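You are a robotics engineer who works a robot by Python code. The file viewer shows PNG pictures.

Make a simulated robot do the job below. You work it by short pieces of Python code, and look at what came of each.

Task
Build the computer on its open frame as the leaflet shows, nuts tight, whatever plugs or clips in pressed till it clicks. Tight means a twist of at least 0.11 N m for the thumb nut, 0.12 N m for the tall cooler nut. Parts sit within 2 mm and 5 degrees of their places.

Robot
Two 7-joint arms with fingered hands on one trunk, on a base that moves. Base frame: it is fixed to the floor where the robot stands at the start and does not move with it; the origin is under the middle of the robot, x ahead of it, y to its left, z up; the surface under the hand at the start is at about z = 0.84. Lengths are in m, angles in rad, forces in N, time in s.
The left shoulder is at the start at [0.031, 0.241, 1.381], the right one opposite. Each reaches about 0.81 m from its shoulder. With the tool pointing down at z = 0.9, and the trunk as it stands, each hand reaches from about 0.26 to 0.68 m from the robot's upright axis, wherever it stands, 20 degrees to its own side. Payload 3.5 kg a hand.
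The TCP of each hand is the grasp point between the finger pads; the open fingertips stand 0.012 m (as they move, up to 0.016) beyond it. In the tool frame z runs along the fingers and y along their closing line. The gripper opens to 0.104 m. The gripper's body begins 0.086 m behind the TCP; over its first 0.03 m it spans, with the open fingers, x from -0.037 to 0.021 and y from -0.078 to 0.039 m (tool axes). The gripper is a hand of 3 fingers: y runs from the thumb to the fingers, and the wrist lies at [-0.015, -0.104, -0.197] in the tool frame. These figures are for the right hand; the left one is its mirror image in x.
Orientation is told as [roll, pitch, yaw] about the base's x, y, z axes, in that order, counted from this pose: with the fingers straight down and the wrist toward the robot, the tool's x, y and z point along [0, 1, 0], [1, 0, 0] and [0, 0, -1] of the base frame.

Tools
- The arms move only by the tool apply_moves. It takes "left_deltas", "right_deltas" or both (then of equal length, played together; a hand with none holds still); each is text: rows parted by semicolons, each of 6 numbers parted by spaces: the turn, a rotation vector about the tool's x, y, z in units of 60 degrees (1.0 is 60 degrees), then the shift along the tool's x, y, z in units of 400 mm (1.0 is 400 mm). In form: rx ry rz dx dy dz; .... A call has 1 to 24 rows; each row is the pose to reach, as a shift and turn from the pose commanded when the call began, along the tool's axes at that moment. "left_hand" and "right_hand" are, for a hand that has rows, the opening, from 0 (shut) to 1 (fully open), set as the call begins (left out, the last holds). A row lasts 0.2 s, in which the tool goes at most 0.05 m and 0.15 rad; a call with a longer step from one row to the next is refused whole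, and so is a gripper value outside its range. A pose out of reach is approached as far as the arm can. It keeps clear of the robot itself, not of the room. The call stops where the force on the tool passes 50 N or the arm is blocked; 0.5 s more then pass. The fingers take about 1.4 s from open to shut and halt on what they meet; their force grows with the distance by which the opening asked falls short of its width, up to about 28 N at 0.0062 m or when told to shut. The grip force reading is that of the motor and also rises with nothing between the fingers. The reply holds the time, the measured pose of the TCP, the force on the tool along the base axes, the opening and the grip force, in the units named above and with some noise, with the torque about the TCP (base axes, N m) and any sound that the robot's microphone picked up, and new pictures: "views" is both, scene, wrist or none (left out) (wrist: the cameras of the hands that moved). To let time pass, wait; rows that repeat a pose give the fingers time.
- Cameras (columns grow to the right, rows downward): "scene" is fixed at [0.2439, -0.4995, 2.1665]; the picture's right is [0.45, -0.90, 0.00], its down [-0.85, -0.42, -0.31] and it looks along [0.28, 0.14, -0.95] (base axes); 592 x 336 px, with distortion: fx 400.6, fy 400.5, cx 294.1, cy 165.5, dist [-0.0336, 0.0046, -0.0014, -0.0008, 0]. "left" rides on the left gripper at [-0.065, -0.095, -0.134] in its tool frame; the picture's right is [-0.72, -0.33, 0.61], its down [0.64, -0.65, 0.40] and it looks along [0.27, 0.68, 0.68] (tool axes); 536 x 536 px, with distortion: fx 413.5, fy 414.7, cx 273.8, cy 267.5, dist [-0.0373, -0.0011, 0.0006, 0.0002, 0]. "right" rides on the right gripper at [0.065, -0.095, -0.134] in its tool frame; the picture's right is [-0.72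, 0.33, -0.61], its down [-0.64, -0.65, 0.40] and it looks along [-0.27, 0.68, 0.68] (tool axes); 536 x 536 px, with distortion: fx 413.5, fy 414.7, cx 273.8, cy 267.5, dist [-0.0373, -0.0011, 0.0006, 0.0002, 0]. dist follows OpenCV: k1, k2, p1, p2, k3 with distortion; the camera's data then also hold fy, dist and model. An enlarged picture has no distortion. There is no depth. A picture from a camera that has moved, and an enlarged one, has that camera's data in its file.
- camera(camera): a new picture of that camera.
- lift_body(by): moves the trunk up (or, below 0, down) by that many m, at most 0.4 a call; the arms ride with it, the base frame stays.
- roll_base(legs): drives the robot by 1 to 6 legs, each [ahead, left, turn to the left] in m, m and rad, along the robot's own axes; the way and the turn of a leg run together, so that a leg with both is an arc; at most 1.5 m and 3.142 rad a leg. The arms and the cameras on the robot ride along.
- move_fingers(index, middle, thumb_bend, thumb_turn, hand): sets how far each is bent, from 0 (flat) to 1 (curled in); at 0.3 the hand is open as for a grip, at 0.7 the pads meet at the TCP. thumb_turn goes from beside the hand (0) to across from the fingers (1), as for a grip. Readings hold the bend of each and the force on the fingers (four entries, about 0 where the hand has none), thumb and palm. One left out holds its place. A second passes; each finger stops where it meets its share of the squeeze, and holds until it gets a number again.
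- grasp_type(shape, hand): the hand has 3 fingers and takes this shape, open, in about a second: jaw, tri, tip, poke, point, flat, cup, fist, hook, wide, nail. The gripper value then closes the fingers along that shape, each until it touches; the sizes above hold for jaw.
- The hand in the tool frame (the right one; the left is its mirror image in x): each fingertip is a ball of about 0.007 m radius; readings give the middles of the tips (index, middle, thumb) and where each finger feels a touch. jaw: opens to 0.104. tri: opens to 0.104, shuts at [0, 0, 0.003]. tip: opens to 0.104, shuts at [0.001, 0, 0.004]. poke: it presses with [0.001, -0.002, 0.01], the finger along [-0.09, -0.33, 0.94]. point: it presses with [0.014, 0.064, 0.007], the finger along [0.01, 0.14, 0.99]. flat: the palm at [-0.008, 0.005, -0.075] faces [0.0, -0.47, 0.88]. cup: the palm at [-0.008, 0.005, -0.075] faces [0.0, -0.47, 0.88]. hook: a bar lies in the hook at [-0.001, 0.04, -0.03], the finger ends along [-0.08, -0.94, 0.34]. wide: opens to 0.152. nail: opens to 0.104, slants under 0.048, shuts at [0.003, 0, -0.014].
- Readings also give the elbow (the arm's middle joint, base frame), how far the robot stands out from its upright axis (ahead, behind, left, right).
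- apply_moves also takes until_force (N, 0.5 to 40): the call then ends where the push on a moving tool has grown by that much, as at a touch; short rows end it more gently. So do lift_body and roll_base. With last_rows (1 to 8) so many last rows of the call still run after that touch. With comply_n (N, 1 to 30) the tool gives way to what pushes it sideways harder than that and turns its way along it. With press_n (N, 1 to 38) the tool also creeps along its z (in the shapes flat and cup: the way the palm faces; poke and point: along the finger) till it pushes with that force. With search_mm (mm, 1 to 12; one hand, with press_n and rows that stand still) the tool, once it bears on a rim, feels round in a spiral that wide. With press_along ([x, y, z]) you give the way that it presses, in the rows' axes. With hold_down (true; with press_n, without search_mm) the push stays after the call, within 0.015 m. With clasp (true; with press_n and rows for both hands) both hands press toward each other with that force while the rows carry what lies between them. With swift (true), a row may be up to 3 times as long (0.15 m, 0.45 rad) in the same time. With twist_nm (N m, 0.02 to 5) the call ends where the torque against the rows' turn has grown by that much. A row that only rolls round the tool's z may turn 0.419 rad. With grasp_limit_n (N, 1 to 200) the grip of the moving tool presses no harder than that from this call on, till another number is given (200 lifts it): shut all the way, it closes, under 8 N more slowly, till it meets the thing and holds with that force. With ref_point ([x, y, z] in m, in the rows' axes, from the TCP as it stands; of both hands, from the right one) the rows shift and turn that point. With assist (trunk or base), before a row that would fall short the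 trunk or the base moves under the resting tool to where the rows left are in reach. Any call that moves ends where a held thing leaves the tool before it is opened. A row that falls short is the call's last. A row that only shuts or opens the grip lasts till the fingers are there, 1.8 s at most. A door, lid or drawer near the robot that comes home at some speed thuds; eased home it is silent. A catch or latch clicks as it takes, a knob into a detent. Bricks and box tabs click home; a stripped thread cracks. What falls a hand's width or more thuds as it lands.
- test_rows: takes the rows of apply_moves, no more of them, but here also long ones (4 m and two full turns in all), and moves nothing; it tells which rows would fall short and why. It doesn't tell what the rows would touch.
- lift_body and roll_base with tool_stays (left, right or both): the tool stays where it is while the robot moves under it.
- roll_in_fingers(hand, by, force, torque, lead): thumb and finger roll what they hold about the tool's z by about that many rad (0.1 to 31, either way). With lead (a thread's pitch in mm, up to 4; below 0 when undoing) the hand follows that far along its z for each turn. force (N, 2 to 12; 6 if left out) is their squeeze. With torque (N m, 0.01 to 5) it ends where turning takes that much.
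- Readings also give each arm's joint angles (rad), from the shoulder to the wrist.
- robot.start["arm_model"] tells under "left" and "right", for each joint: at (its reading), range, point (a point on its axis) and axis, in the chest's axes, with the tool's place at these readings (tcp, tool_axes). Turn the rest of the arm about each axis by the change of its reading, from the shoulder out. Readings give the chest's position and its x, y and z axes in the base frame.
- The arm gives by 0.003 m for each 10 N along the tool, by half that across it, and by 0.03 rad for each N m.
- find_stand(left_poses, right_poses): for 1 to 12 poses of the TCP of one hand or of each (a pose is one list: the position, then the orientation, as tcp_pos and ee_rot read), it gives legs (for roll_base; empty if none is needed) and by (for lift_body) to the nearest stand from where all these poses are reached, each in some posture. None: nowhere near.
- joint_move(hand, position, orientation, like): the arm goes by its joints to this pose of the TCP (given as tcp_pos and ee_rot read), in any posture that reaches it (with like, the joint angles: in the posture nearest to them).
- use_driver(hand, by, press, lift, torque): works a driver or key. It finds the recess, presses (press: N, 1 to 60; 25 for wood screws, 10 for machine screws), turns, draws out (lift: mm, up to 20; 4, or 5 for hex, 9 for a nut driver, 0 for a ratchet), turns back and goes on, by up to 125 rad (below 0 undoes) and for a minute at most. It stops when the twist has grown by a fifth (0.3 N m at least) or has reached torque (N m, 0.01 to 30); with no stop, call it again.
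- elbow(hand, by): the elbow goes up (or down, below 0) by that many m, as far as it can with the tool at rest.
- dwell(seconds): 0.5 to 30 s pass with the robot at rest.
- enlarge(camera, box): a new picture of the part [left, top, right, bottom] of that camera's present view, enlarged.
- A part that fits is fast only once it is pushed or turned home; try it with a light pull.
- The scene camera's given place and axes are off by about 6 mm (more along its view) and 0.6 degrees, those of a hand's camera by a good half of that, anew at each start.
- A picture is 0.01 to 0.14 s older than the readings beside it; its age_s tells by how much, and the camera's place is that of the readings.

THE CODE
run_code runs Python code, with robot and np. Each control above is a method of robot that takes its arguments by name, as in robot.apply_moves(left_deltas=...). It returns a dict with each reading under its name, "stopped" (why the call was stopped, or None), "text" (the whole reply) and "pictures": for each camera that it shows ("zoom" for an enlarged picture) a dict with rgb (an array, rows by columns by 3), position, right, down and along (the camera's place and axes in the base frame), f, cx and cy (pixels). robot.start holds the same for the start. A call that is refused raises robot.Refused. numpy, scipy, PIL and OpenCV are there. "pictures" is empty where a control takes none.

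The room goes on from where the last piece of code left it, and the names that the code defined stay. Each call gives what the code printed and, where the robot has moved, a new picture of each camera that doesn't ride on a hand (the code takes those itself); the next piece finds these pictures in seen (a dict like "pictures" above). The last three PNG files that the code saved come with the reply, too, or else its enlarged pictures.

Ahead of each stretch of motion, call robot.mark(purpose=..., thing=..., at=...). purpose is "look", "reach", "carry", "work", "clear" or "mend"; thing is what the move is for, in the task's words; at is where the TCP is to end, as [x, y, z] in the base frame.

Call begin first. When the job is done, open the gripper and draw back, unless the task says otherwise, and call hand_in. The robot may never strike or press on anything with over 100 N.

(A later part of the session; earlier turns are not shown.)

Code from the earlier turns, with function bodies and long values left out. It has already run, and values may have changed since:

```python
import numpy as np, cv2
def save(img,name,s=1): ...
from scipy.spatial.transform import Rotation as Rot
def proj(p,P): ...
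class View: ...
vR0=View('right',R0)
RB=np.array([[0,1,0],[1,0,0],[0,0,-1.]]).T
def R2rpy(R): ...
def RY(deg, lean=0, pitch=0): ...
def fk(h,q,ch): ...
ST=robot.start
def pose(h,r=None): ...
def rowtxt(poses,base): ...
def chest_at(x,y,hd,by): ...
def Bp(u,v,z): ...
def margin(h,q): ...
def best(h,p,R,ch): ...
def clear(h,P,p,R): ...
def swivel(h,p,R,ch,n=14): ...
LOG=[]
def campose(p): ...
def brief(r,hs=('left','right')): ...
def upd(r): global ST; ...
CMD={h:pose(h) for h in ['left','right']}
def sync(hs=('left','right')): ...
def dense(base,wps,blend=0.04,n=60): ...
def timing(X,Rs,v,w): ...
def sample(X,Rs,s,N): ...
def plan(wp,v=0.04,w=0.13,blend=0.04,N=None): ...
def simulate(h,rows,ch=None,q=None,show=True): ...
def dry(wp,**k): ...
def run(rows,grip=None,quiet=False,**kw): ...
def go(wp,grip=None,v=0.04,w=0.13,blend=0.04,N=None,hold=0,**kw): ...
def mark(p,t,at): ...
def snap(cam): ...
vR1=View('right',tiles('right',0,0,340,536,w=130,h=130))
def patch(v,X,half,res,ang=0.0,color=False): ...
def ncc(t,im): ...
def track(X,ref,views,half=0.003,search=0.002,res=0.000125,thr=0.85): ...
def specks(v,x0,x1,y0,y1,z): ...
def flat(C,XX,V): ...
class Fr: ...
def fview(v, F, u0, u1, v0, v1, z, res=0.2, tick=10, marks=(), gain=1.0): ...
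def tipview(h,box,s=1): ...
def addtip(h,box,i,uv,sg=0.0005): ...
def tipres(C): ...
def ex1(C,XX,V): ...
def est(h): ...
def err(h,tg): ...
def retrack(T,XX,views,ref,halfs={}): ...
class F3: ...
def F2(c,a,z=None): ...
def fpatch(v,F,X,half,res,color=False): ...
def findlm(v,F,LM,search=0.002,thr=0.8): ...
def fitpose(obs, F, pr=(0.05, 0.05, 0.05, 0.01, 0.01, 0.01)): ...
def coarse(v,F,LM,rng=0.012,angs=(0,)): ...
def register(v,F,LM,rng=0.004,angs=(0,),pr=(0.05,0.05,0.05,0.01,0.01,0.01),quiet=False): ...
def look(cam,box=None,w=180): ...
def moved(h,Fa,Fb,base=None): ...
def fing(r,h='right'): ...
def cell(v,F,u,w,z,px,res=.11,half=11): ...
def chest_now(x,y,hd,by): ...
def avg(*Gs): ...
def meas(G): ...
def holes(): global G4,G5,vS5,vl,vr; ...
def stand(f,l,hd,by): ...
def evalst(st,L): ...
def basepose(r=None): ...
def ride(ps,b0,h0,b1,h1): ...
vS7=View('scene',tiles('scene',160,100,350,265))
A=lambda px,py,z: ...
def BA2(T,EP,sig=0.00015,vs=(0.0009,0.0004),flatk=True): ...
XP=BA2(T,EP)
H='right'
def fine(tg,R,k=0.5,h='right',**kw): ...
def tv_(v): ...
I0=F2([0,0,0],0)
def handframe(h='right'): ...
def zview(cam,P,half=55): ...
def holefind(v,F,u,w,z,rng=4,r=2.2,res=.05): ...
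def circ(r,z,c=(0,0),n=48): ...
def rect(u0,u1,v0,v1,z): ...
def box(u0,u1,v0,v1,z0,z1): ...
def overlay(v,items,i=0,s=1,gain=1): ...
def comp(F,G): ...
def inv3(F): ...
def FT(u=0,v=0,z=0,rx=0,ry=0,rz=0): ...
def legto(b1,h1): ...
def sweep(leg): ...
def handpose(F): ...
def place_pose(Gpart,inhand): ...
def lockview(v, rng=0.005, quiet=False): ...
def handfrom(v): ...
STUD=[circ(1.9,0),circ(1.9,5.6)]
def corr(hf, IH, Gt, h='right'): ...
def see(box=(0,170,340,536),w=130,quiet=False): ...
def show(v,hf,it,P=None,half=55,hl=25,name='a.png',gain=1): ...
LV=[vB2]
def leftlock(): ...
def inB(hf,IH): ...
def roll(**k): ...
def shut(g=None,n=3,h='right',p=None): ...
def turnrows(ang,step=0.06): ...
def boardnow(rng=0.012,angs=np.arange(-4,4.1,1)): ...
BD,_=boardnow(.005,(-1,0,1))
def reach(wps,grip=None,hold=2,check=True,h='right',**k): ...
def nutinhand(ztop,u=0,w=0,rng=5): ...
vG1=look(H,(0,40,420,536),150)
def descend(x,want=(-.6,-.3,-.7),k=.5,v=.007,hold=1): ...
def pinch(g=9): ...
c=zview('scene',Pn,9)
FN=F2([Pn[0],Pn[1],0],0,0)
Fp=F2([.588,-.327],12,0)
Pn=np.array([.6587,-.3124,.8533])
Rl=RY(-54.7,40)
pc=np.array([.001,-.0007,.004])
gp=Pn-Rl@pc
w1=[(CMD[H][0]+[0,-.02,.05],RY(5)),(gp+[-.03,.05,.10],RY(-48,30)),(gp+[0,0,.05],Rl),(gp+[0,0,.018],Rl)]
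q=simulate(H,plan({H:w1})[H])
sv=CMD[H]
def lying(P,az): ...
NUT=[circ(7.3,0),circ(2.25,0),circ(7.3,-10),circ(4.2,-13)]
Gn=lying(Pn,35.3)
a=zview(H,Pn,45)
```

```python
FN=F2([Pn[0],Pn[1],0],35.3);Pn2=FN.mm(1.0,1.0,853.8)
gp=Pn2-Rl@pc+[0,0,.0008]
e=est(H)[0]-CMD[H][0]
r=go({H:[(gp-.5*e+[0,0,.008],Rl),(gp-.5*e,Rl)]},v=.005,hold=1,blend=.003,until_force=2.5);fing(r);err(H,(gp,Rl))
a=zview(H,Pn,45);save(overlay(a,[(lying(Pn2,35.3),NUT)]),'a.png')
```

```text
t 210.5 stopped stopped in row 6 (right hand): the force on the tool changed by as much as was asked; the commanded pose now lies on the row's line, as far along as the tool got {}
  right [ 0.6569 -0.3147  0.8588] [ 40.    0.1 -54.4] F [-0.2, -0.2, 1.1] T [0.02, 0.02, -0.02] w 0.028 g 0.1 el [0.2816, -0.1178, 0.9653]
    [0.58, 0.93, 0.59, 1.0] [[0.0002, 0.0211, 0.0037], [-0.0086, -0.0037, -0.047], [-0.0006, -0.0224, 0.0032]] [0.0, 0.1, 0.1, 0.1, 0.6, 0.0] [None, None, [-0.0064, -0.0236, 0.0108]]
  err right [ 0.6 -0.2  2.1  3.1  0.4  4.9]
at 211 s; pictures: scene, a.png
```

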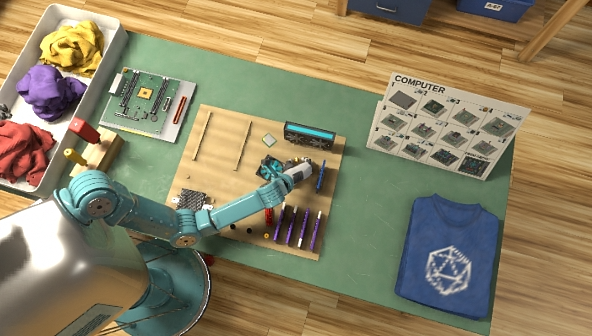

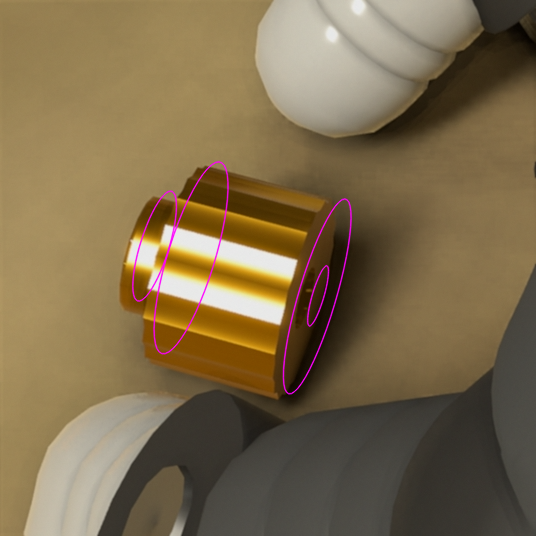

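```python
def pinch(g=6,wmin=.003,tries=5):
    r=run({H:[CMD[H]]},grip={H:0},grasp_limit_n=g,quiet=True)
    for i in range(tries):
        f=r['right_finger forces']
        if (min(f[0]+f[1],f[4])>0.7*g) or r['right_gripper_width']<0.001: break
        r=run({H:[CMD[H]]*2},quiet=True)
    brief(r,[H]);fing(r);f=r['right_finger forces']
    return r,(min(f[0]+f[1],f[4])>0.5*g and r['right_gripper_width']>wmin)
def held(g=2): f=ST['right_finger forces'];return min(f[0]+f[1],f[4])>g
r,ok=pinch(6)
if ok:
    p,R=CMD[H];r=run({H:[(p+[0,0,z],R) for z in (.002,.006,.012,.02,.02)]},grip={H:0},grasp_limit_n=7.5);fing(r)
hf=handframe();a=zview(H,hf.t,45);save(a.ps[0],'a.png')
```

```text
t 214.6 stopped None {}
  right [ 0.657  -0.3148  0.859 ] [ 40.2   0.2 -54.4] F [0.3, -0.3, -0.1] T [-0.03, -0.03, -0.01] w 0.0077 g 2.8 el [0.2816, -0.1178, 0.9653]
    [0.66, 0.97, 0.65, 1.0] [[0.0012, 0.0107, 0.0051], [-0.0094, -0.0042, -0.0544], [0.0004, -0.0157, 0.003]] [3.2, 0.1, 0.0, 0.1, 3.2, 0.0] [[0.0011, 0.0054, 0.0045], None, [0.0002, -0.0096, 0.0041]]
t 215.9 stopped None {}
  right [ 0.6577 -0.3145  0.8798] [ 39.9   0.1 -54.4] F [0.2, -0.8, -0.7] T [0.05, 0.03, 0.02] w 0.0077 g 3.1 el [0.2836, -0.1278, 0.9654]
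    [0.66, 0.97, 0.65, 1.0] [[0.0002, 0.0092, 0.0051], [-0.0094, -0.0042, -0.0544], [0.0013, -0.0158, 0.0026]] [3.1, 0.0, 0.1, 0.0, 3.1, 0.0] [[0.0005, 0.0047, 0.0044], None, [0.0001, -0.0094, 0.0039]]
at 216 s; pictures: scene, a.png
```

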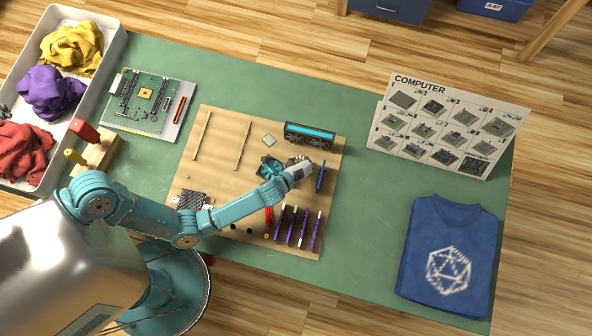

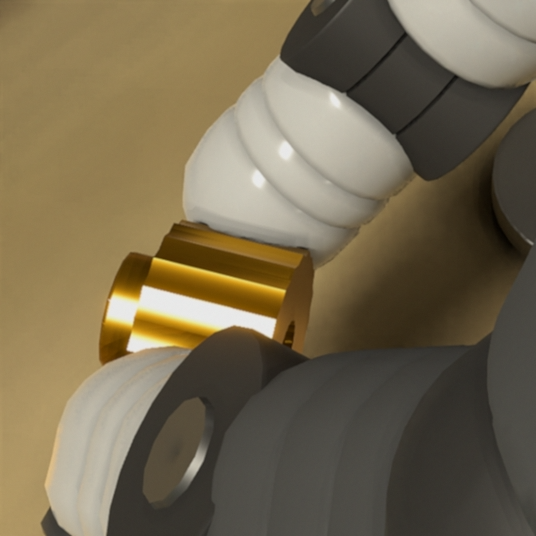

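```python
NUT=[circ(7.3,0),circ(2.25,0),circ(7.3,-10),circ(4.5,-12.4),circ(4.5,-10)]
def tool2h(x): return RB@np.asarray(x,float)
ax=np.array([np.cos(np.radians(40)),0,np.sin(np.radians(40))]);dn=np.array([-ax[2],0,ax[0]])
def ihlying(da,dd,dy,tilt=0):
    c=tool2h(np.array([.0003,-.00235+dy/1e3,.0042])+ax*da/1e3+dn*dd/1e3);zz=-tool2h(ax)
    Rn_=np.c_[[1,0,0],np.cross(zz,[1,0,0]),zz]@Rot.from_euler('x',tilt,degrees=True).as_matrix();return F3(c+.005*Rn_[:,2],Rn_)
ta=tv_(a)
save(np.hstack([overlay(ta,[(ihlying(*x),NUT)]) for x in [(0.8,1.8,0),(2.0,1.8,0)]]),'a.png')
```

```text
at 216 s; pictures: a.png
```

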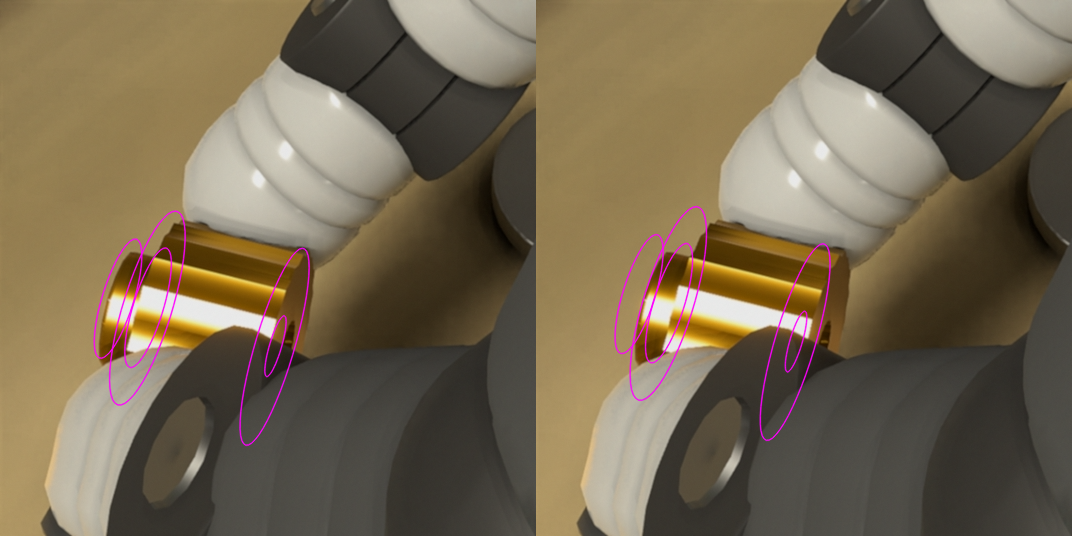

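```python
IH=ihlying(0.2,0.8,0);S=(70,-98.5)
tg=place_pose(comp(BD,FT(*S,29,rz=65)),IH);print(np.degrees(R2rpy(tg[1])))
p,R=CMD[H];mark('mend','thumb nut',BD.mm(*S,16))
r=reach([(p+[0,0,.07],R),(np.array([.66,-.02,.99]),RY(5,-10)),(tg[0]+[0,0,.035],tg[1]),tg],w=.145,v=.045,hold=2);fing(r)
leftlock();hf=handframe();v=View(H,snap(H))
it=[(comp(hf,IH),NUT),(comp(BD,FT(*S,0)),STUD)];print(inB(hf,IH))
a,b=show(v,hf,it,P=BD.mm(*S,15),half=55,hl=20)
c=zview('scene',BD.mm(*S,15),10);save(overlay(c,it),'b.png');save(np.hstack([snap('left')['rgb'],snap('right')['rgb']]),'c.png')
```

```text
[-50.       0.      76.7209]
right rows 23 err 0.0000 margin 0.24 clear 0.063 tab row 22 elbow [ 0.4643 -0.1247  1.0824] q [-0.47  1.04  0.26  2.01  0.02 -0.89  0.18]
t 221.2 stopped None {}
  right [0.6969 0.208  0.8914] [-50.    0.1  76.8] F [0.1, 0.2, 0.0] T [0.0, 0.02, -0.01] w 0.0086 g 3.0 el [0.4586, -0.1255, 1.0822]
  err right [-0.6 -1.9  1.2 -0.8  0.1  1.8]
    [0.66, 0.98, 0.65, 1.0] [[0.0013, 0.0101, 0.0041], [-0.0074, -0.0029, -0.0547], [0.0011, -0.0141, 0.0026]] [2.9, 0.1, 0.1, 0.0, 2.8, 0.1] [[0.001, 0.0046, 0.005], None, [0.0002, -0.0078, 0.0036]]
 lock left n 16 / 16 med 0.029 board off [ 1.   0.6 -1.4] 0.01
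F3 t=[  69.04 -100.25   30.2 ] rpy=[-0.01  0.04 65.11]
at 221 s; pictures: scene, a.png, b.png, c.png
```

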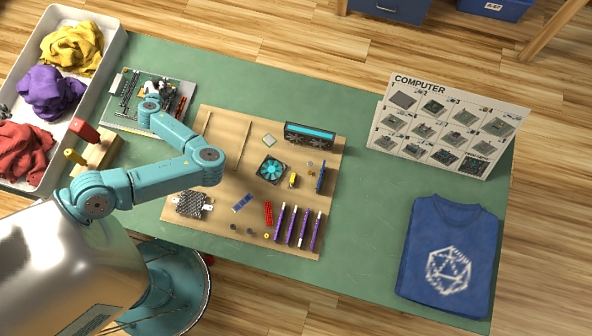

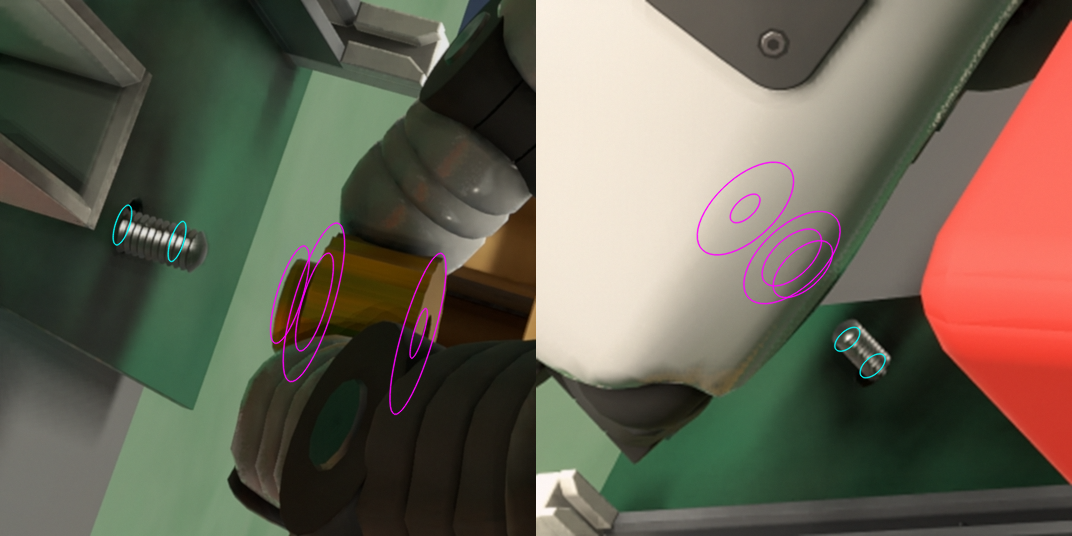

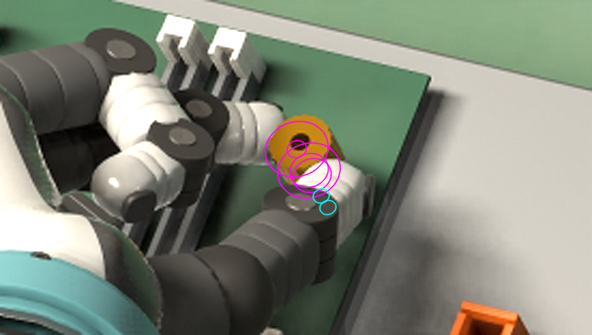

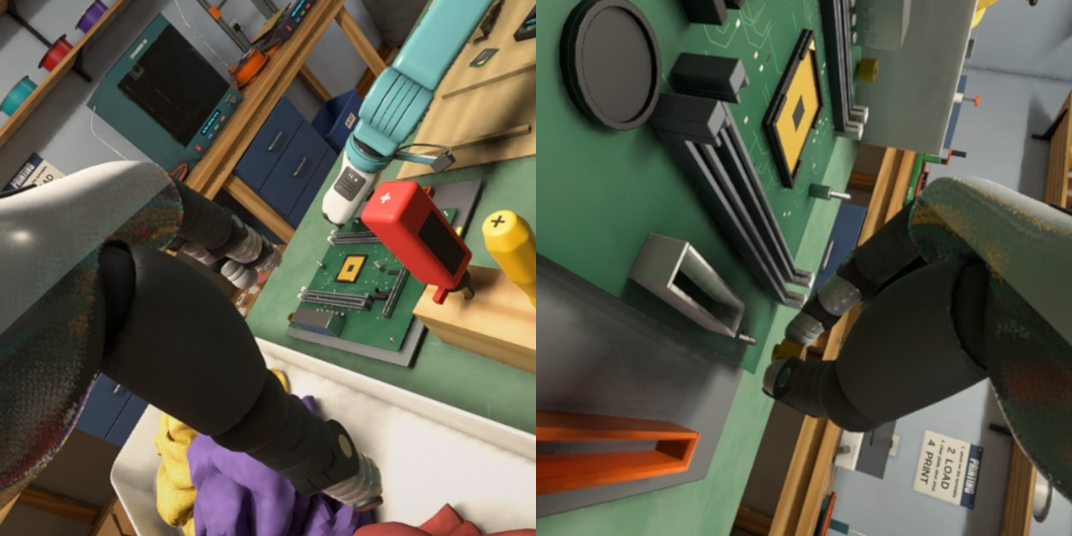

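```python
S=(70,-98.8)
Gcur=comp(BD,FT(70.8,-100.3,30.2,rx=-4.5));IH=comp(inv3(hf),Gcur)
e=est(H)[0]-CMD[H][0]
tg=corr(hf,IH,comp(BD,FT(*S,22)));tg=(tg[0]+.5*e,tg[1])
r=go({H:[(tg[0]+[0,0,.004],tg[1]),tg]},v=.004,w=.03,blend=.002,hold=2);fing(r)
hf=handframe();v=View(H,snap(H))
it=[(comp(hf,IH),NUT),(comp(BD,FT(*S,0)),STUD)];print(inB(hf,IH))
a=zview(H,BD.mm(*S,13),45);c=zview('scene',BD.mm(*S,18),8)
save(np.hstack([overlay(a,it,gain=1.3),overlay(c,it,s=1.6)[:,200:740]]),'a.png')
```

```text
t 222.7 stopped None {}
  right [0.6956 0.2094 0.8832] [-48.4  -4.1  76.9] F [-0.1, 0.2, 0.1] T [0.01, 0.06, -0.04] w 0.0086 g 3.2 el [0.4492, -0.1293, 1.0704]
    [0.66, 0.98, 0.65, 1.0] [[0.0013, 0.0101, 0.0041], [-0.0074, -0.0029, -0.0547], [0.0011, -0.0141, 0.0026]] [2.9, 0.0, 0.0, 0.0, 2.8, 0.0] [[0.0008, 0.0052, 0.0045], None, [0.0005, -0.0079, 0.0048]]
F3 t=[ 70.04 -98.45  22.09] rpy=[-0.03 -0.28  0.07]
at 223 s; pictures: scene, a.png
```

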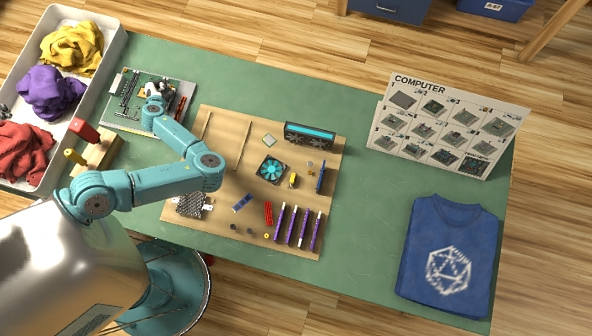

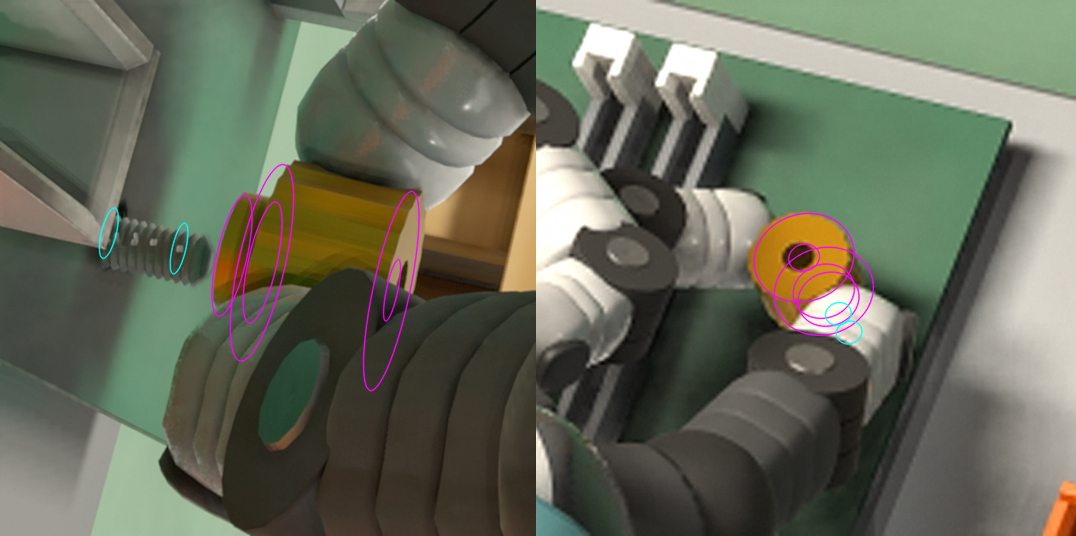

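```python
p,R=CMD[H];d=BD.R@np.array([.0006,-.0012,0])
r=run({H:[(p+d*1.3,R),(p+d,R)]+[(p+d-[0,0,z],R) for z in (.001,.002,.003,.004,.005,.006,.007)]},until_force=2);fing(r)
hf=handframe();it=[(comp(hf,IH),NUT),(comp(BD,FT(*S,0)),STUD)];print(inB(hf,IH))
a=zview(H,BD.mm(*S,10),45);c=zview('scene',BD.mm(*S,14),8)
save(np.hstack([overlay(a,it,gain=1.3),overlay(c,it,s=1.6)[:,200:740]]),'a.png')
```

```text
t 225.0 stopped stopped in row 9 (right hand): the force on the tool changed by as much as was asked; the commanded pose now lies on the row's line, as far along as the tool got {}
  right [0.6952 0.2091 0.8777] [-48.4  -4.1  76.9] F [-0.7, 0.1, -1.6] T [0.01, 0.01, 0.0] w 0.0099 g 3.9 el [0.4451, -0.1301, 1.0653]
    [0.67, 0.98, 0.65, 1.0] [[0.0013, 0.0101, 0.0041], [-0.0074, -0.0029, -0.0547], [0.0018, -0.0148, 0.0026]] [3.8, 0.1, 0.0, 0.0, 4.5, 0.0] [[-0.0002, 0.0051, 0.004], None, [0.0011, -0.0087, 0.0044]]
F3 t=[ 70.78 -98.79  16.24] rpy=[-0.09 -0.29  0.09]
at 225 s; pictures: scene, a.png
```

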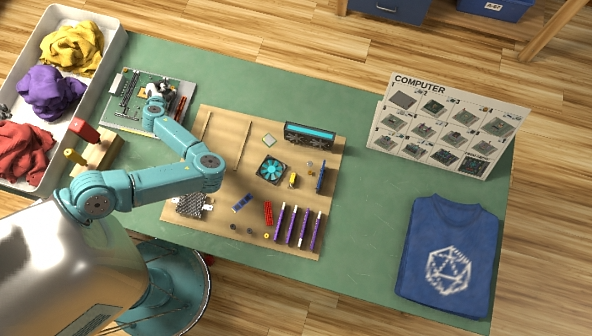

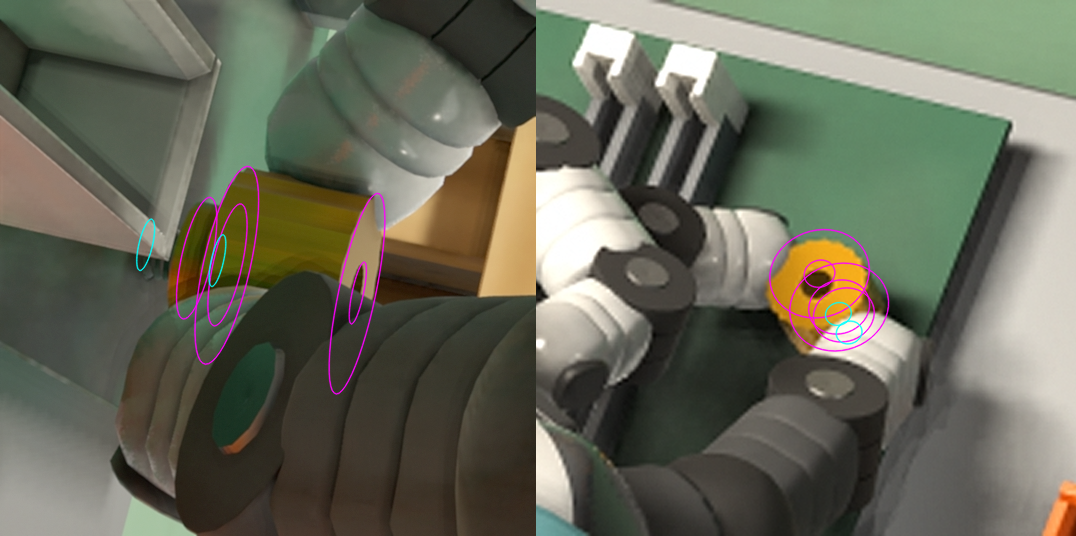

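```python
mark('work','thumb nut',BD.mm(*S,13))
r=run({H:[CMD[H]]},grip={H:.25},quiet=True);fing(r)
tg=place_pose(comp(BD,FT(*S,15.6,rz=58)),FT(-.6,0.2,0))
mid=(CMD[H][0]/2+tg[0]/2+[0,0,.003],RY(73,-24))
r=reach([mid,tg],hold=2);fing(r)
v,hf=see();print(inB(hf,I0))
a=zview(H,hf.t,45);zt=(BD.mm(0,0,15.6)[2]-hf.t[2])*1e3;print(holefind(tv_(a),I0,0,0,zt),zt)
show(v,hf,[(comp(BD,FT(*S,15.6)),NUT)],half=45,hl=18);
```

```text
[0.59, 0.94, 0.59, 1.0] [[0.0006, 0.02, 0.004], [-0.0085, -0.0037, -0.0479], [-0.0004, -0.0204, 0.0035]] [0.1, 0.1, 0.0, 0.0, 0.0, 0.1] None
right rows 8 err 0.0001 margin 0.43 clear 0.059 tab row 0 elbow [ 0.5109 -0.102   1.1655] q [-0.67  1.35  0.48  1.53  1.64 -0.64 -0.36]
t 228.6 stopped None {}
  right [0.7005 0.2067 0.8797] [ 0.3  0.1 69.6] F [0.5, -0.5, 0.2] T [0.0, 0.03, -0.02] w 0.027 g 0.0 el [0.5093, -0.0991, 1.1572]
  err right [-0.2  0.4  1.1  1.   6.3 -1.6]
    [0.59, 0.93, 0.59, 1.0] [[0.0006, 0.02, 0.004], [-0.0091, -0.0038, -0.0464], [-0.0004, -0.0204, 0.0035]] [0.1, 0.1, 0.1, 0.0, 0.1, 0.0] None
 lock right n 16 / 16 med 0.069 board off [-0.1  0.   0.3] 0.1
F3 t=[ 70.16 -97.3   16.92] rpy=[ 0.31  0.02 57.83]
(np.float64(-2.1000000000000014), np.float64(-0.09999999999999964), 0.8299124836921692) -1.3184951707404524
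at 229 s; pictures: scene, a.png
```

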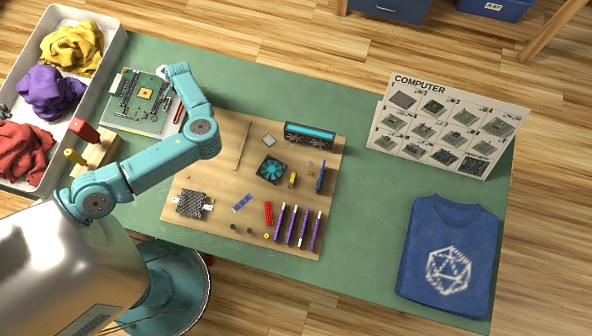

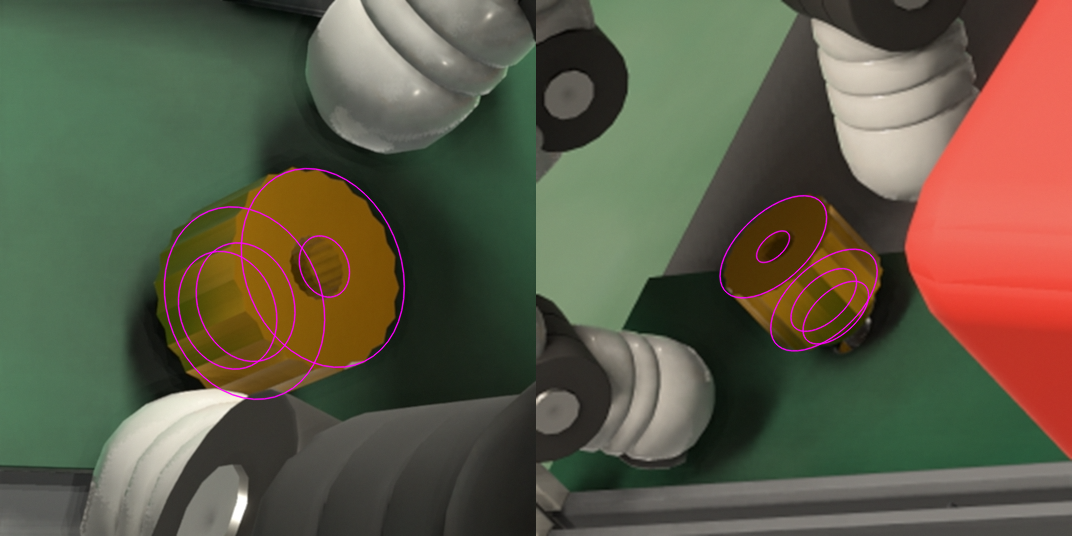

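```python
p,R=CMD[H]
r=run({H:[(p+R@[0,-.0012,.0014],R)]*2},quiet=True)
def nutz(S):
    b=zview('left',BD.mm(*S,10),18);b.pos0,b.R0,b.d=LV[0].pos0,LV[0].R0,LV[0].d
    o=[(z,)+holefind(b,BD,*S,z,rng=4) for z in (12,15)]
    z=12+3*(S[0]-o[0][1])/(o[1][1]-o[0][1]);print('  nut top z %.2f'%z,np.round(o,2).tolist());return b
nutz(S)
r=roll(by=21,lead=0.7,force=6)
Bn,_=boardnow(.005,(-1,0,1));b=nutz(S)
a=zview(H,BD.mm(*S,8),45);it=[(comp(BD,FT(*S,12.5)),NUT)]
save(np.hstack([a.ps[0]['rgb'],overlay(b,it)]),'a.png')
```

```text
nut top z 14.85 [[12.0, 73.7, -101.7, 0.94], [15.0, 69.8, -99.0, 0.94]]
t 285.2 stopped None {}
  right [0.7012 0.2072 0.8768] [ 0.3  0.1 69.6] F [0.1, 0.4, 0.0] T [0.0, 0.0, 0.01] w 0.0185 g 0.0 el [0.5093, -0.0991, 1.1572]
    [0.64, 0.96, 0.63, 1.0] [[0.0054, 0.0148, 0.0045], [-0.0094, -0.0034, -0.052], [-0.0054, -0.0176, 0.0021]] [0.0, 0.0, 0.1, 0.0, 0.0, 0.0] None
['fingers rolled: 20.996', 'strokes: 27']
left F3 t=[611.41 288.88 863.31] rpy=[-0.    0.   11.71] n 16 / 16 med 0.019
in old F3 t=[-0.   -0.06 -0.02] rpy=[-0.    0.   -0.01]
  nut top z 11.92 [[12.0, 69.9, -99.3, 0.89], [15.0, 66.05, -96.6, 0.89]]
at 285 s; pictures: scene, a.png
```

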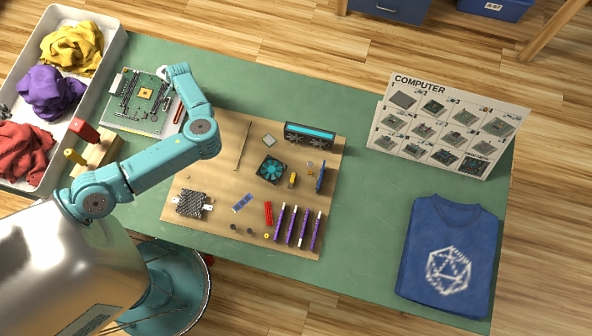

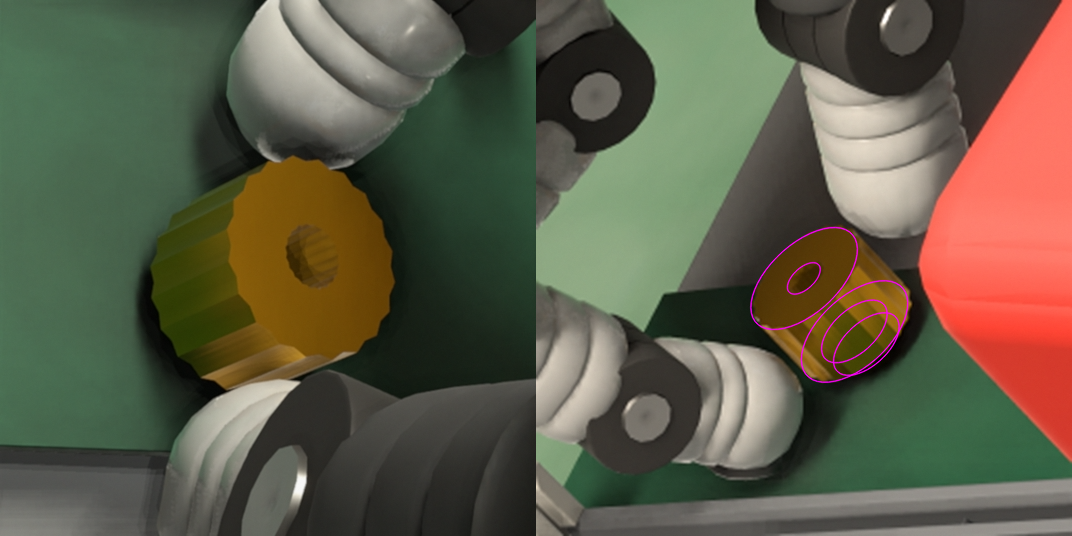

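```python
def knurl(S,z=12,cam='left',v=None):
    if cam=='left':
        b=zview('left',BD.mm(*S,z),14);b.pos0,b.R0,b.d=LV[0].pos0,LV[0].R0,LV[0].d
    else: b=zview(cam,BD.mm(*S,z),45)
    u,w,s=holefind(b,BD,*S,z,rng=3);p=b.fixed()[0]
    th=np.linspace(0,2*np.pi,720,endpoint=False);rr=np.linspace(6.7,7.7,11)
    P=BD((u+np.outer(rr,np.cos(th)))/1e3,(w+np.outer(rr,np.sin(th)))/1e3,z/1e3);uv=proj(p,P).astype(np.float32)
    im=cv2.remap(p['rgb'],uv[...,0],uv[...,1],cv2.INTER_CUBIC).astype(float);g=(im[...,0]-im[...,1]).mean(0)
    d=BD.R.T@(BD.mm(*S,z)-p['position']);az=np.arctan2(d[1],d[0]);wt=np.clip(np.cos(th-az),0,1)
    g=g-cv2.GaussianBlur(np.r_[g,g,g][None],(0,0),25)[0,720:1440]
    c=[(np.sum(g*wt*np.exp(1j*n*th))/wt.sum()) for n in (18,20,24)]
    return np.round(np.abs(c),1),round(np.degrees(np.angle(c[1]))/20,1),round(u,2),round(w,2)
a=zview(H,handframe().t,45);hf=handframe();zt=(BD.mm(0,0,12)[2]-hf.t[2])*1e3;x=holefind(tv_(a),I0,0,0,zt);print(x,zt,knurl(S),knurl(S,cam=H))
```

```text
(np.float64(-1.3000000000000007), np.float64(0.2999999999999998), 0.7546019554138184) -1.28509091406237 (array([0.2, 0.7, 0.1]), np.float64(8.2), np.float64(69.85), np.float64(-99.2)) (array([0.1, 1.9, 0.2]), np.float64(7.6), np.float64(70.3), np.float64(-99.1))
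at 285 s; pictures: 1211_zoom.png, 1214_zoom.png, 1216_zoom.png
```

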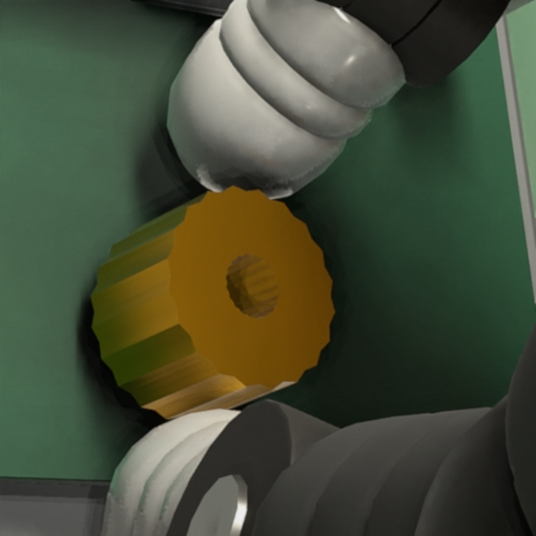

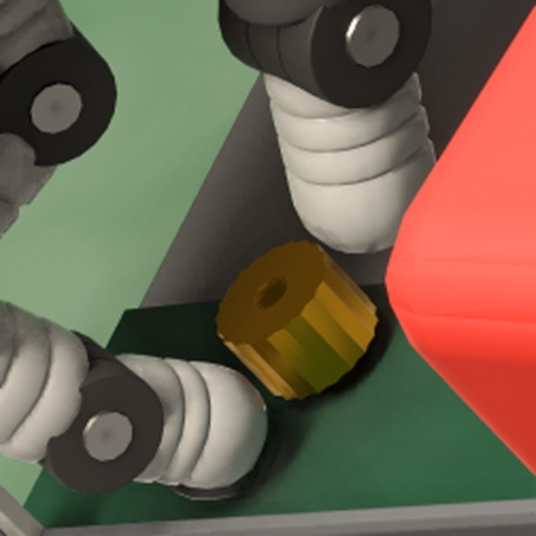

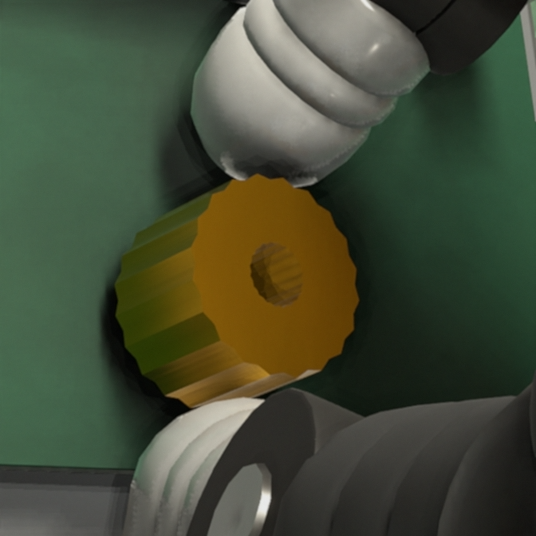

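```python
p,R=CMD[H];R2=R@Rot.from_rotvec([np.radians(-4),0,0]).as_matrix();p2=p+R@[0,0,.0014]+R@[0,-.0003,0]
r=run({H:[(p2,R2)]*2},grip={H:.2},quiet=True);fing(r)
r,ok=pinch(16)
def vturn(ang,c,n=1):
    p,R=CMD[H];o=[]
    for i in range(n):
        Rz=Rot.from_euler('z',-ang*(i+1)/n).as_matrix();o.append((c+Rz@(p-c),Rz@R))
    return o
def tighten(S,z=12,step=.1,nmax=12,goal=.15,kn=True):
    T0=np.mean([x['right_ft_torque'][2] for x in LOG[-2:]]);hist=[]
    for i in range(nmax):
        c=CMD[H][0];r=run({H:vturn(step,c)},quiet=True);Tz=r['right_ft_torque'][2];hist.append(Tz)
        t=r.get('right_touch') or [None]*3
        print(i,'yaw %.1f Tz %.2f'%(np.degrees(r['right_ee_rot'][2]),Tz),r['right_wrist_force'],'w',r['right_gripper_width'],[None if x is None else np.round(np.array(x)*1e3,1).tolist() for x in t],knurl(S,z)[:2] if kn else '')
        if not held() or r['stopped']: break
        tt=[x for x in t if x is not None]
        if abs(np.mean([tt[0][0],tt[-1][0]]))>.0028 or np.hypot(*r['right_wrist_force'][:2])>5: print('wander');break
        if len(hist)>1 and np.mean(hist[-2:])>=goal-.005 and hist[-1]>=goal-.01: break
    return r
if ok: r=tighten(S)
```

```text
[0.61, 0.93, 0.62, 1.0] [[0.0003, 0.0183, 0.0041], [-0.0092, -0.0039, -0.0468], [0.0002, -0.017, 0.0033]] [0.1, 0.0, 0.1, 0.0, 0.0, 0.1] None
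t 287.4 stopped None {}
  right [0.702  0.206  0.8728] [-0.1 -4.  69.8] F [0.7, 0.1, -1.0] T [-0.04, -0.01, 0.01] w 0.0098 g 14.2 el [0.5008, -0.1124, 1.1445]
    [0.68, 0.97, 0.66, 1.0] [[0.0045, 0.0098, 0.0044], [-0.0088, -0.004, -0.0534], [-0.0025, -0.011, 0.0016]] [15.3, 0.1, 0.1, 0.0, 15.0, 0.1] [[0.0029, 0.0059, 0.0039], None, [0.0001, -0.0078, 0.0027]]
0 yaw 64.0 Tz 0.05 [4.0, -2.8, 0.3] w 0.0088 [[2.5, 5.3, 2.5], None, [0.6, -7.9, 2.8]] (array([0.4, 0.7, 0.1]), np.float64(7.3))
1 yaw 58.4 Tz 0.05 [4.3, -1.4, -0.1] w 0.0084 [[0.5, 5.9, 3.1], None, [-0.2, -8.2, 4.1]] (array([0.1, 0.5, 0.3]), np.float64(5.7))
2 yaw 52.4 Tz 0.13 [5.7, -3.2, 0.7] w 0.0081 [[0.6, 5.9, 3.3], None, [0.4, -9.5, 5.9]] (array([0.4, 0.2, 0.3]), np.float64(7.3))
wander
at 289 s; pictures: scene, 1221_zoom.png, 1224_zoom.png, 1227_zoom.png
```

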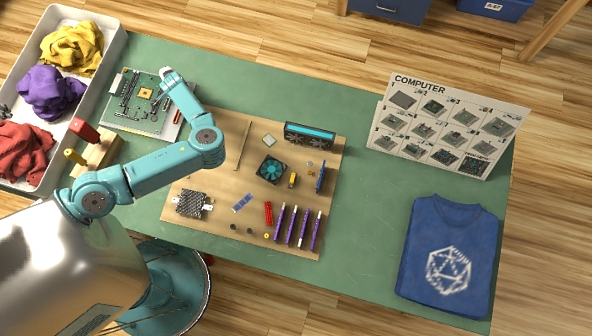

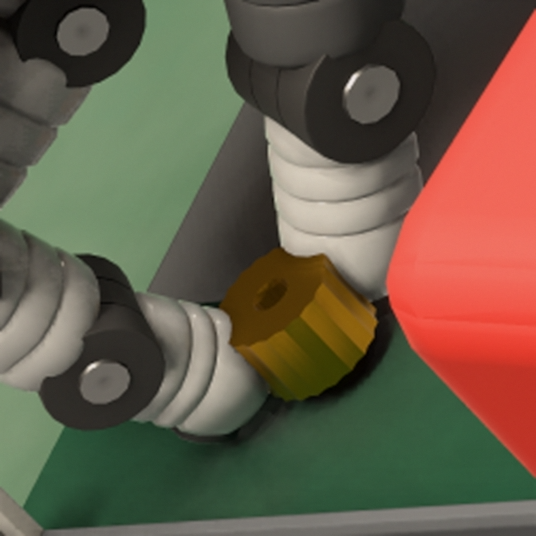

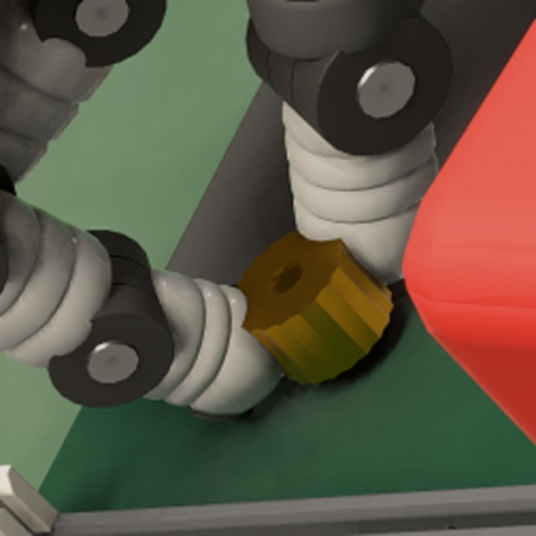

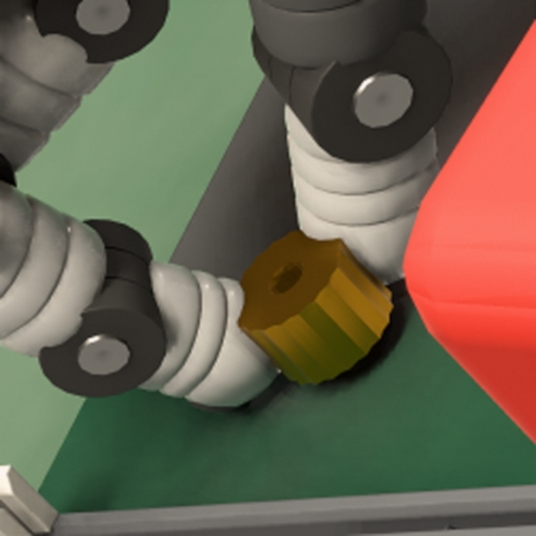

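```python
def tighten(S,z=12,step=.08,nmax=12,goal=.15,kn=True,first=None):
    hist=[]
    for i in range(nmax):
        F=np.array(ST['right_wrist_force'])*[1,1,0];sh=F*0.00022 if np.linalg.norm(F)>1.2 else F*0
        near=len(hist)>0 and hist[-1]>=goal-.015
        p,R=vturn(first if (i==0 and first is not None) else step*(.3 if near else 1),CMD[H][0])[0]
        r=run({H:[(p+sh,R)]},quiet=True);Tz=r['right_ft_torque'][2];hist.append(Tz)
        t=r.get('right_touch') or [None]*3
        print(i,'yaw %.1f Tz %.2f'%(np.degrees(r['right_ee_rot'][2]),Tz),r['right_wrist_force'],'w',r['right_gripper_width'],[None if x is None else np.round(np.array(x)*1e3,1).tolist() for x in t],float(knurl(S,z)[1]) if kn else '')
        if not held() or r['stopped']: break
        tt=[x for x in t if x is not None]
        if len(tt)==2 and abs(np.mean([tt[0][0],tt[-1][0]]))>.003 or np.hypot(*r['right_wrist_force'][:2])>8: print('wander');break
        if len(hist)>1 and np.mean(hist[-2:])>=goal-.005: break
    return r
r=tighten(S,first=0.02,nmax=9);fing(r)
save(zview(H,handframe().t,45).ps[0],'a.png')
```

```text
0 yaw 51.5 Tz 0.12 [4.8, -3.8, 1.0] w 0.0069 [[2.3, 5.9, 3.2], None, [0.9, -9.9, 7.3]] 7.4
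1 yaw 46.6 Tz 0.06 [8.1, -9.0, 2.9] w 0.0055 [[4.0, 4.9, 3.6], None, [4.1, -9.8, 8.8]] 5.8
wander
    [0.7, 1.0, 0.68, 1.0] [[0.0007, 0.0068, 0.0027], [-0.0082, -0.0024, -0.0577], [0.0, -0.0084, 0.0015]] [12.6, 0.1, 0.0, 0.1, 13.1, 0.0] [[0.004, 0.0049, 0.0036], None, [0.0041, -0.0098, 0.0088]]
at 291 s; pictures: scene, a.png
```

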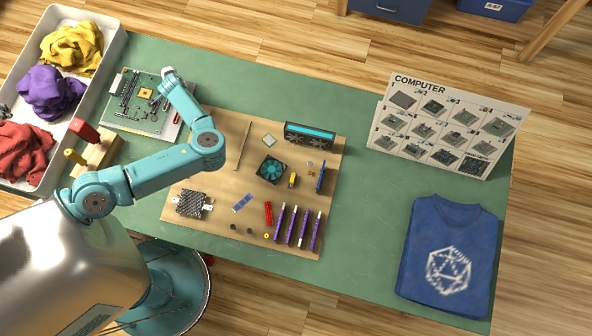

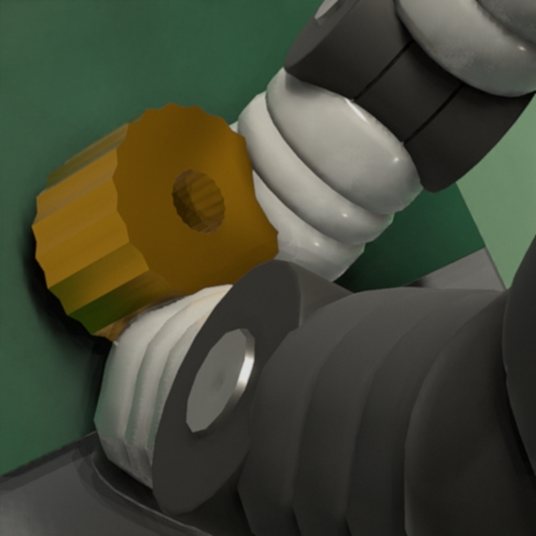

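```python
mark('clear','thumb nut',BD.mm(*S,60))
r=run({H:[CMD[H]]},grip={H:.26},quiet=True);fing(r)
SS={'TL':(97.7,97.5),'TR':(70,-98.9),'BR':(-98.2,-98.7),'BL':(-98.3,97.3)}
n=XP['nut3'].copy();n[2]=.8587;Rn=RY(-12)
mark('reach','thumb nut',n);p,R=CMD[H]
r=reach([(p+[0,0,.05],RY(45)),(np.array([.62,-.2,.98]),RY(5)),(n+[0,0,.09],Rn),(n+[0,0,.022],Rn)])
hf,x,a=nutinhand(.8587);save(np.hstack([snap(H)['rgb'],a.ps[0]['rgb']]),'a.png')
BD,_=boardnow(.008,(-2,-1,0,1,2));leftlock()
```

```text
[0.58, 0.93, 0.59, 1.0] [[0.0009, 0.0219, 0.0036], [-0.0096, -0.003, -0.047], [-0.0006, -0.0216, 0.0025]] [0.1, 0.0, 0.1, 0.0, 0.0, 0.0] None
right rows 19 err 0.0000 margin 0.06 clear 0.101 tab row 18 elbow [ 0.2847 -0.2359  1.0937] q [-0.96  0.4   1.55  1.19  1.22 -0.93 -0.23]
t 296.6 stopped None {}
  right [ 0.6367 -0.3716  0.88  ] [  0.1  -0.3 -12.1] F [-1.1, 0.4, -0.3] T [0.01, 0.02, 0.03] w 0.0277 g 0.0 el [0.2935, -0.2159, 1.0618]
  err right [-1.   0.8  0.5  1.5 -6.  -3.3]
  nut in hand 4.40 -5.05 z -22.48 score 0.45
left F3 t=[610.52 290.13 863.28] rpy=[-0.01  0.01 11.89] n 16 / 16 med 0.026
in old F3 t=[-0.63  1.35 -0.05] rpy=[-0.01  0.01  0.17]
 lock left n 16 / 16 med 0.031 board off [-0.5 -0.9 -0.7] 0.01
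at 297 s; pictures: scene, a.png
```

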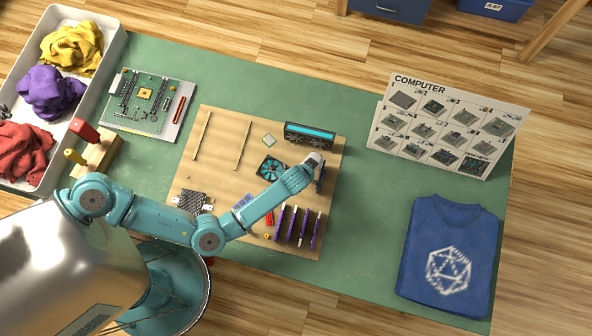

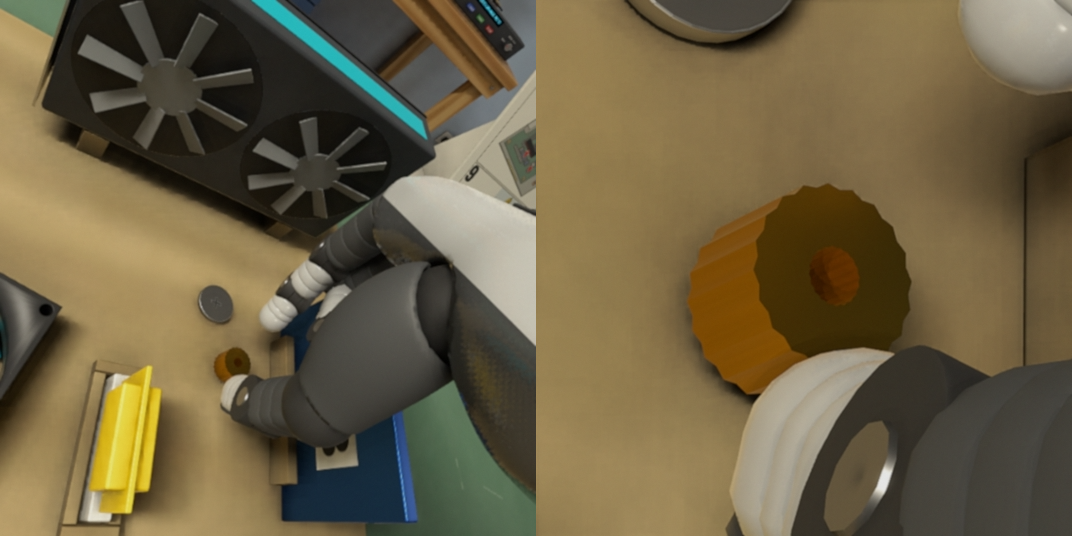

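```python
vG2=look(H,(0,0,460,536),150)
def circfind(v,F,u,w,z,radii,rng=4,res=.08):
    m=max(radii)+rng+1.5;im=fview(v,F,u-m,u+m,w-m,w+m,z,res,0).astype(np.float32);im[:,-1]=im[:,-2]
    im=cv2.GaussianBlur(np.log(im+12),(0,0),.16/res);gx=cv2.Sobel(im,cv2.CV_32F,1,0);gy=cv2.Sobel(im,cv2.CV_32F,0,1)
    n=int(rng/res);c=int(round(m/res));acc=np.zeros((2*n+1,2*n+1))
    for r_ in radii:
        for t in np.linspace(0,2*np.pi,60,endpoint=False):
            di,dj=int(round(r_*np.sin(t)/res)),int(round(r_*np.cos(t)/res));sl=(slice(c+di-n,c+di+n+1),slice(c+dj-n,c+dj+n+1))
            a=np.linalg.norm(gx[sl]*np.cos(t)+gy[sl]*np.sin(t),axis=2);b=np.linalg.norm(-gx[sl]*np.sin(t)+gy[sl]*np.cos(t),axis=2)
            acc+=np.minimum(np.maximum(a-.5*b,0),.5)
    acc=cv2.GaussianBlur(acc,(0,0),1);i,j=np.unravel_index(acc.argmax(),acc.shape)
    return float(u-(i-n)*res),float(w-(j-n)*res),float(acc.max()/30/len(radii))
def holefind(v,F,u,w,z,rng=4): return circfind(v,F,u,w,z,(2.25,7.3),rng)
hf,x,a=nutinhand(.8587)
r=descend(x,want=(-1.2,.6,-.9));hf,x,a=nutinhand(.8587);fing(r)
save(overlay(tv_(a),[(FT(*x),NUT)]),'a.png')
```

```text
nut in hand 0.32 -2.00 z -22.48 score 0.86
t 297.9 stopped None {}
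  right [ 0.635  -0.374   0.8583] [  0.1  -0.3 -12.2] F [0.7, -0.6, 1.4] T [0.02, -0.02, -0.01] w 0.0277 g 0.0 el [0.2989, -0.2135, 1.0566]
  nut in hand -0.16 2.16 z 0.10 score 0.92
    [0.59, 0.93, 0.59, 1.0] [[0.0001, 0.0215, 0.0036], [-0.0096, -0.003, -0.047], [-0.0006, -0.0216, 0.0025]] [1.0, 0.0, 0.1, 0.1, 0.0, 0.0] [[0.0029, 0.0224, 0.0115], None, None]
at 298 s; pictures: scene, a.png
```

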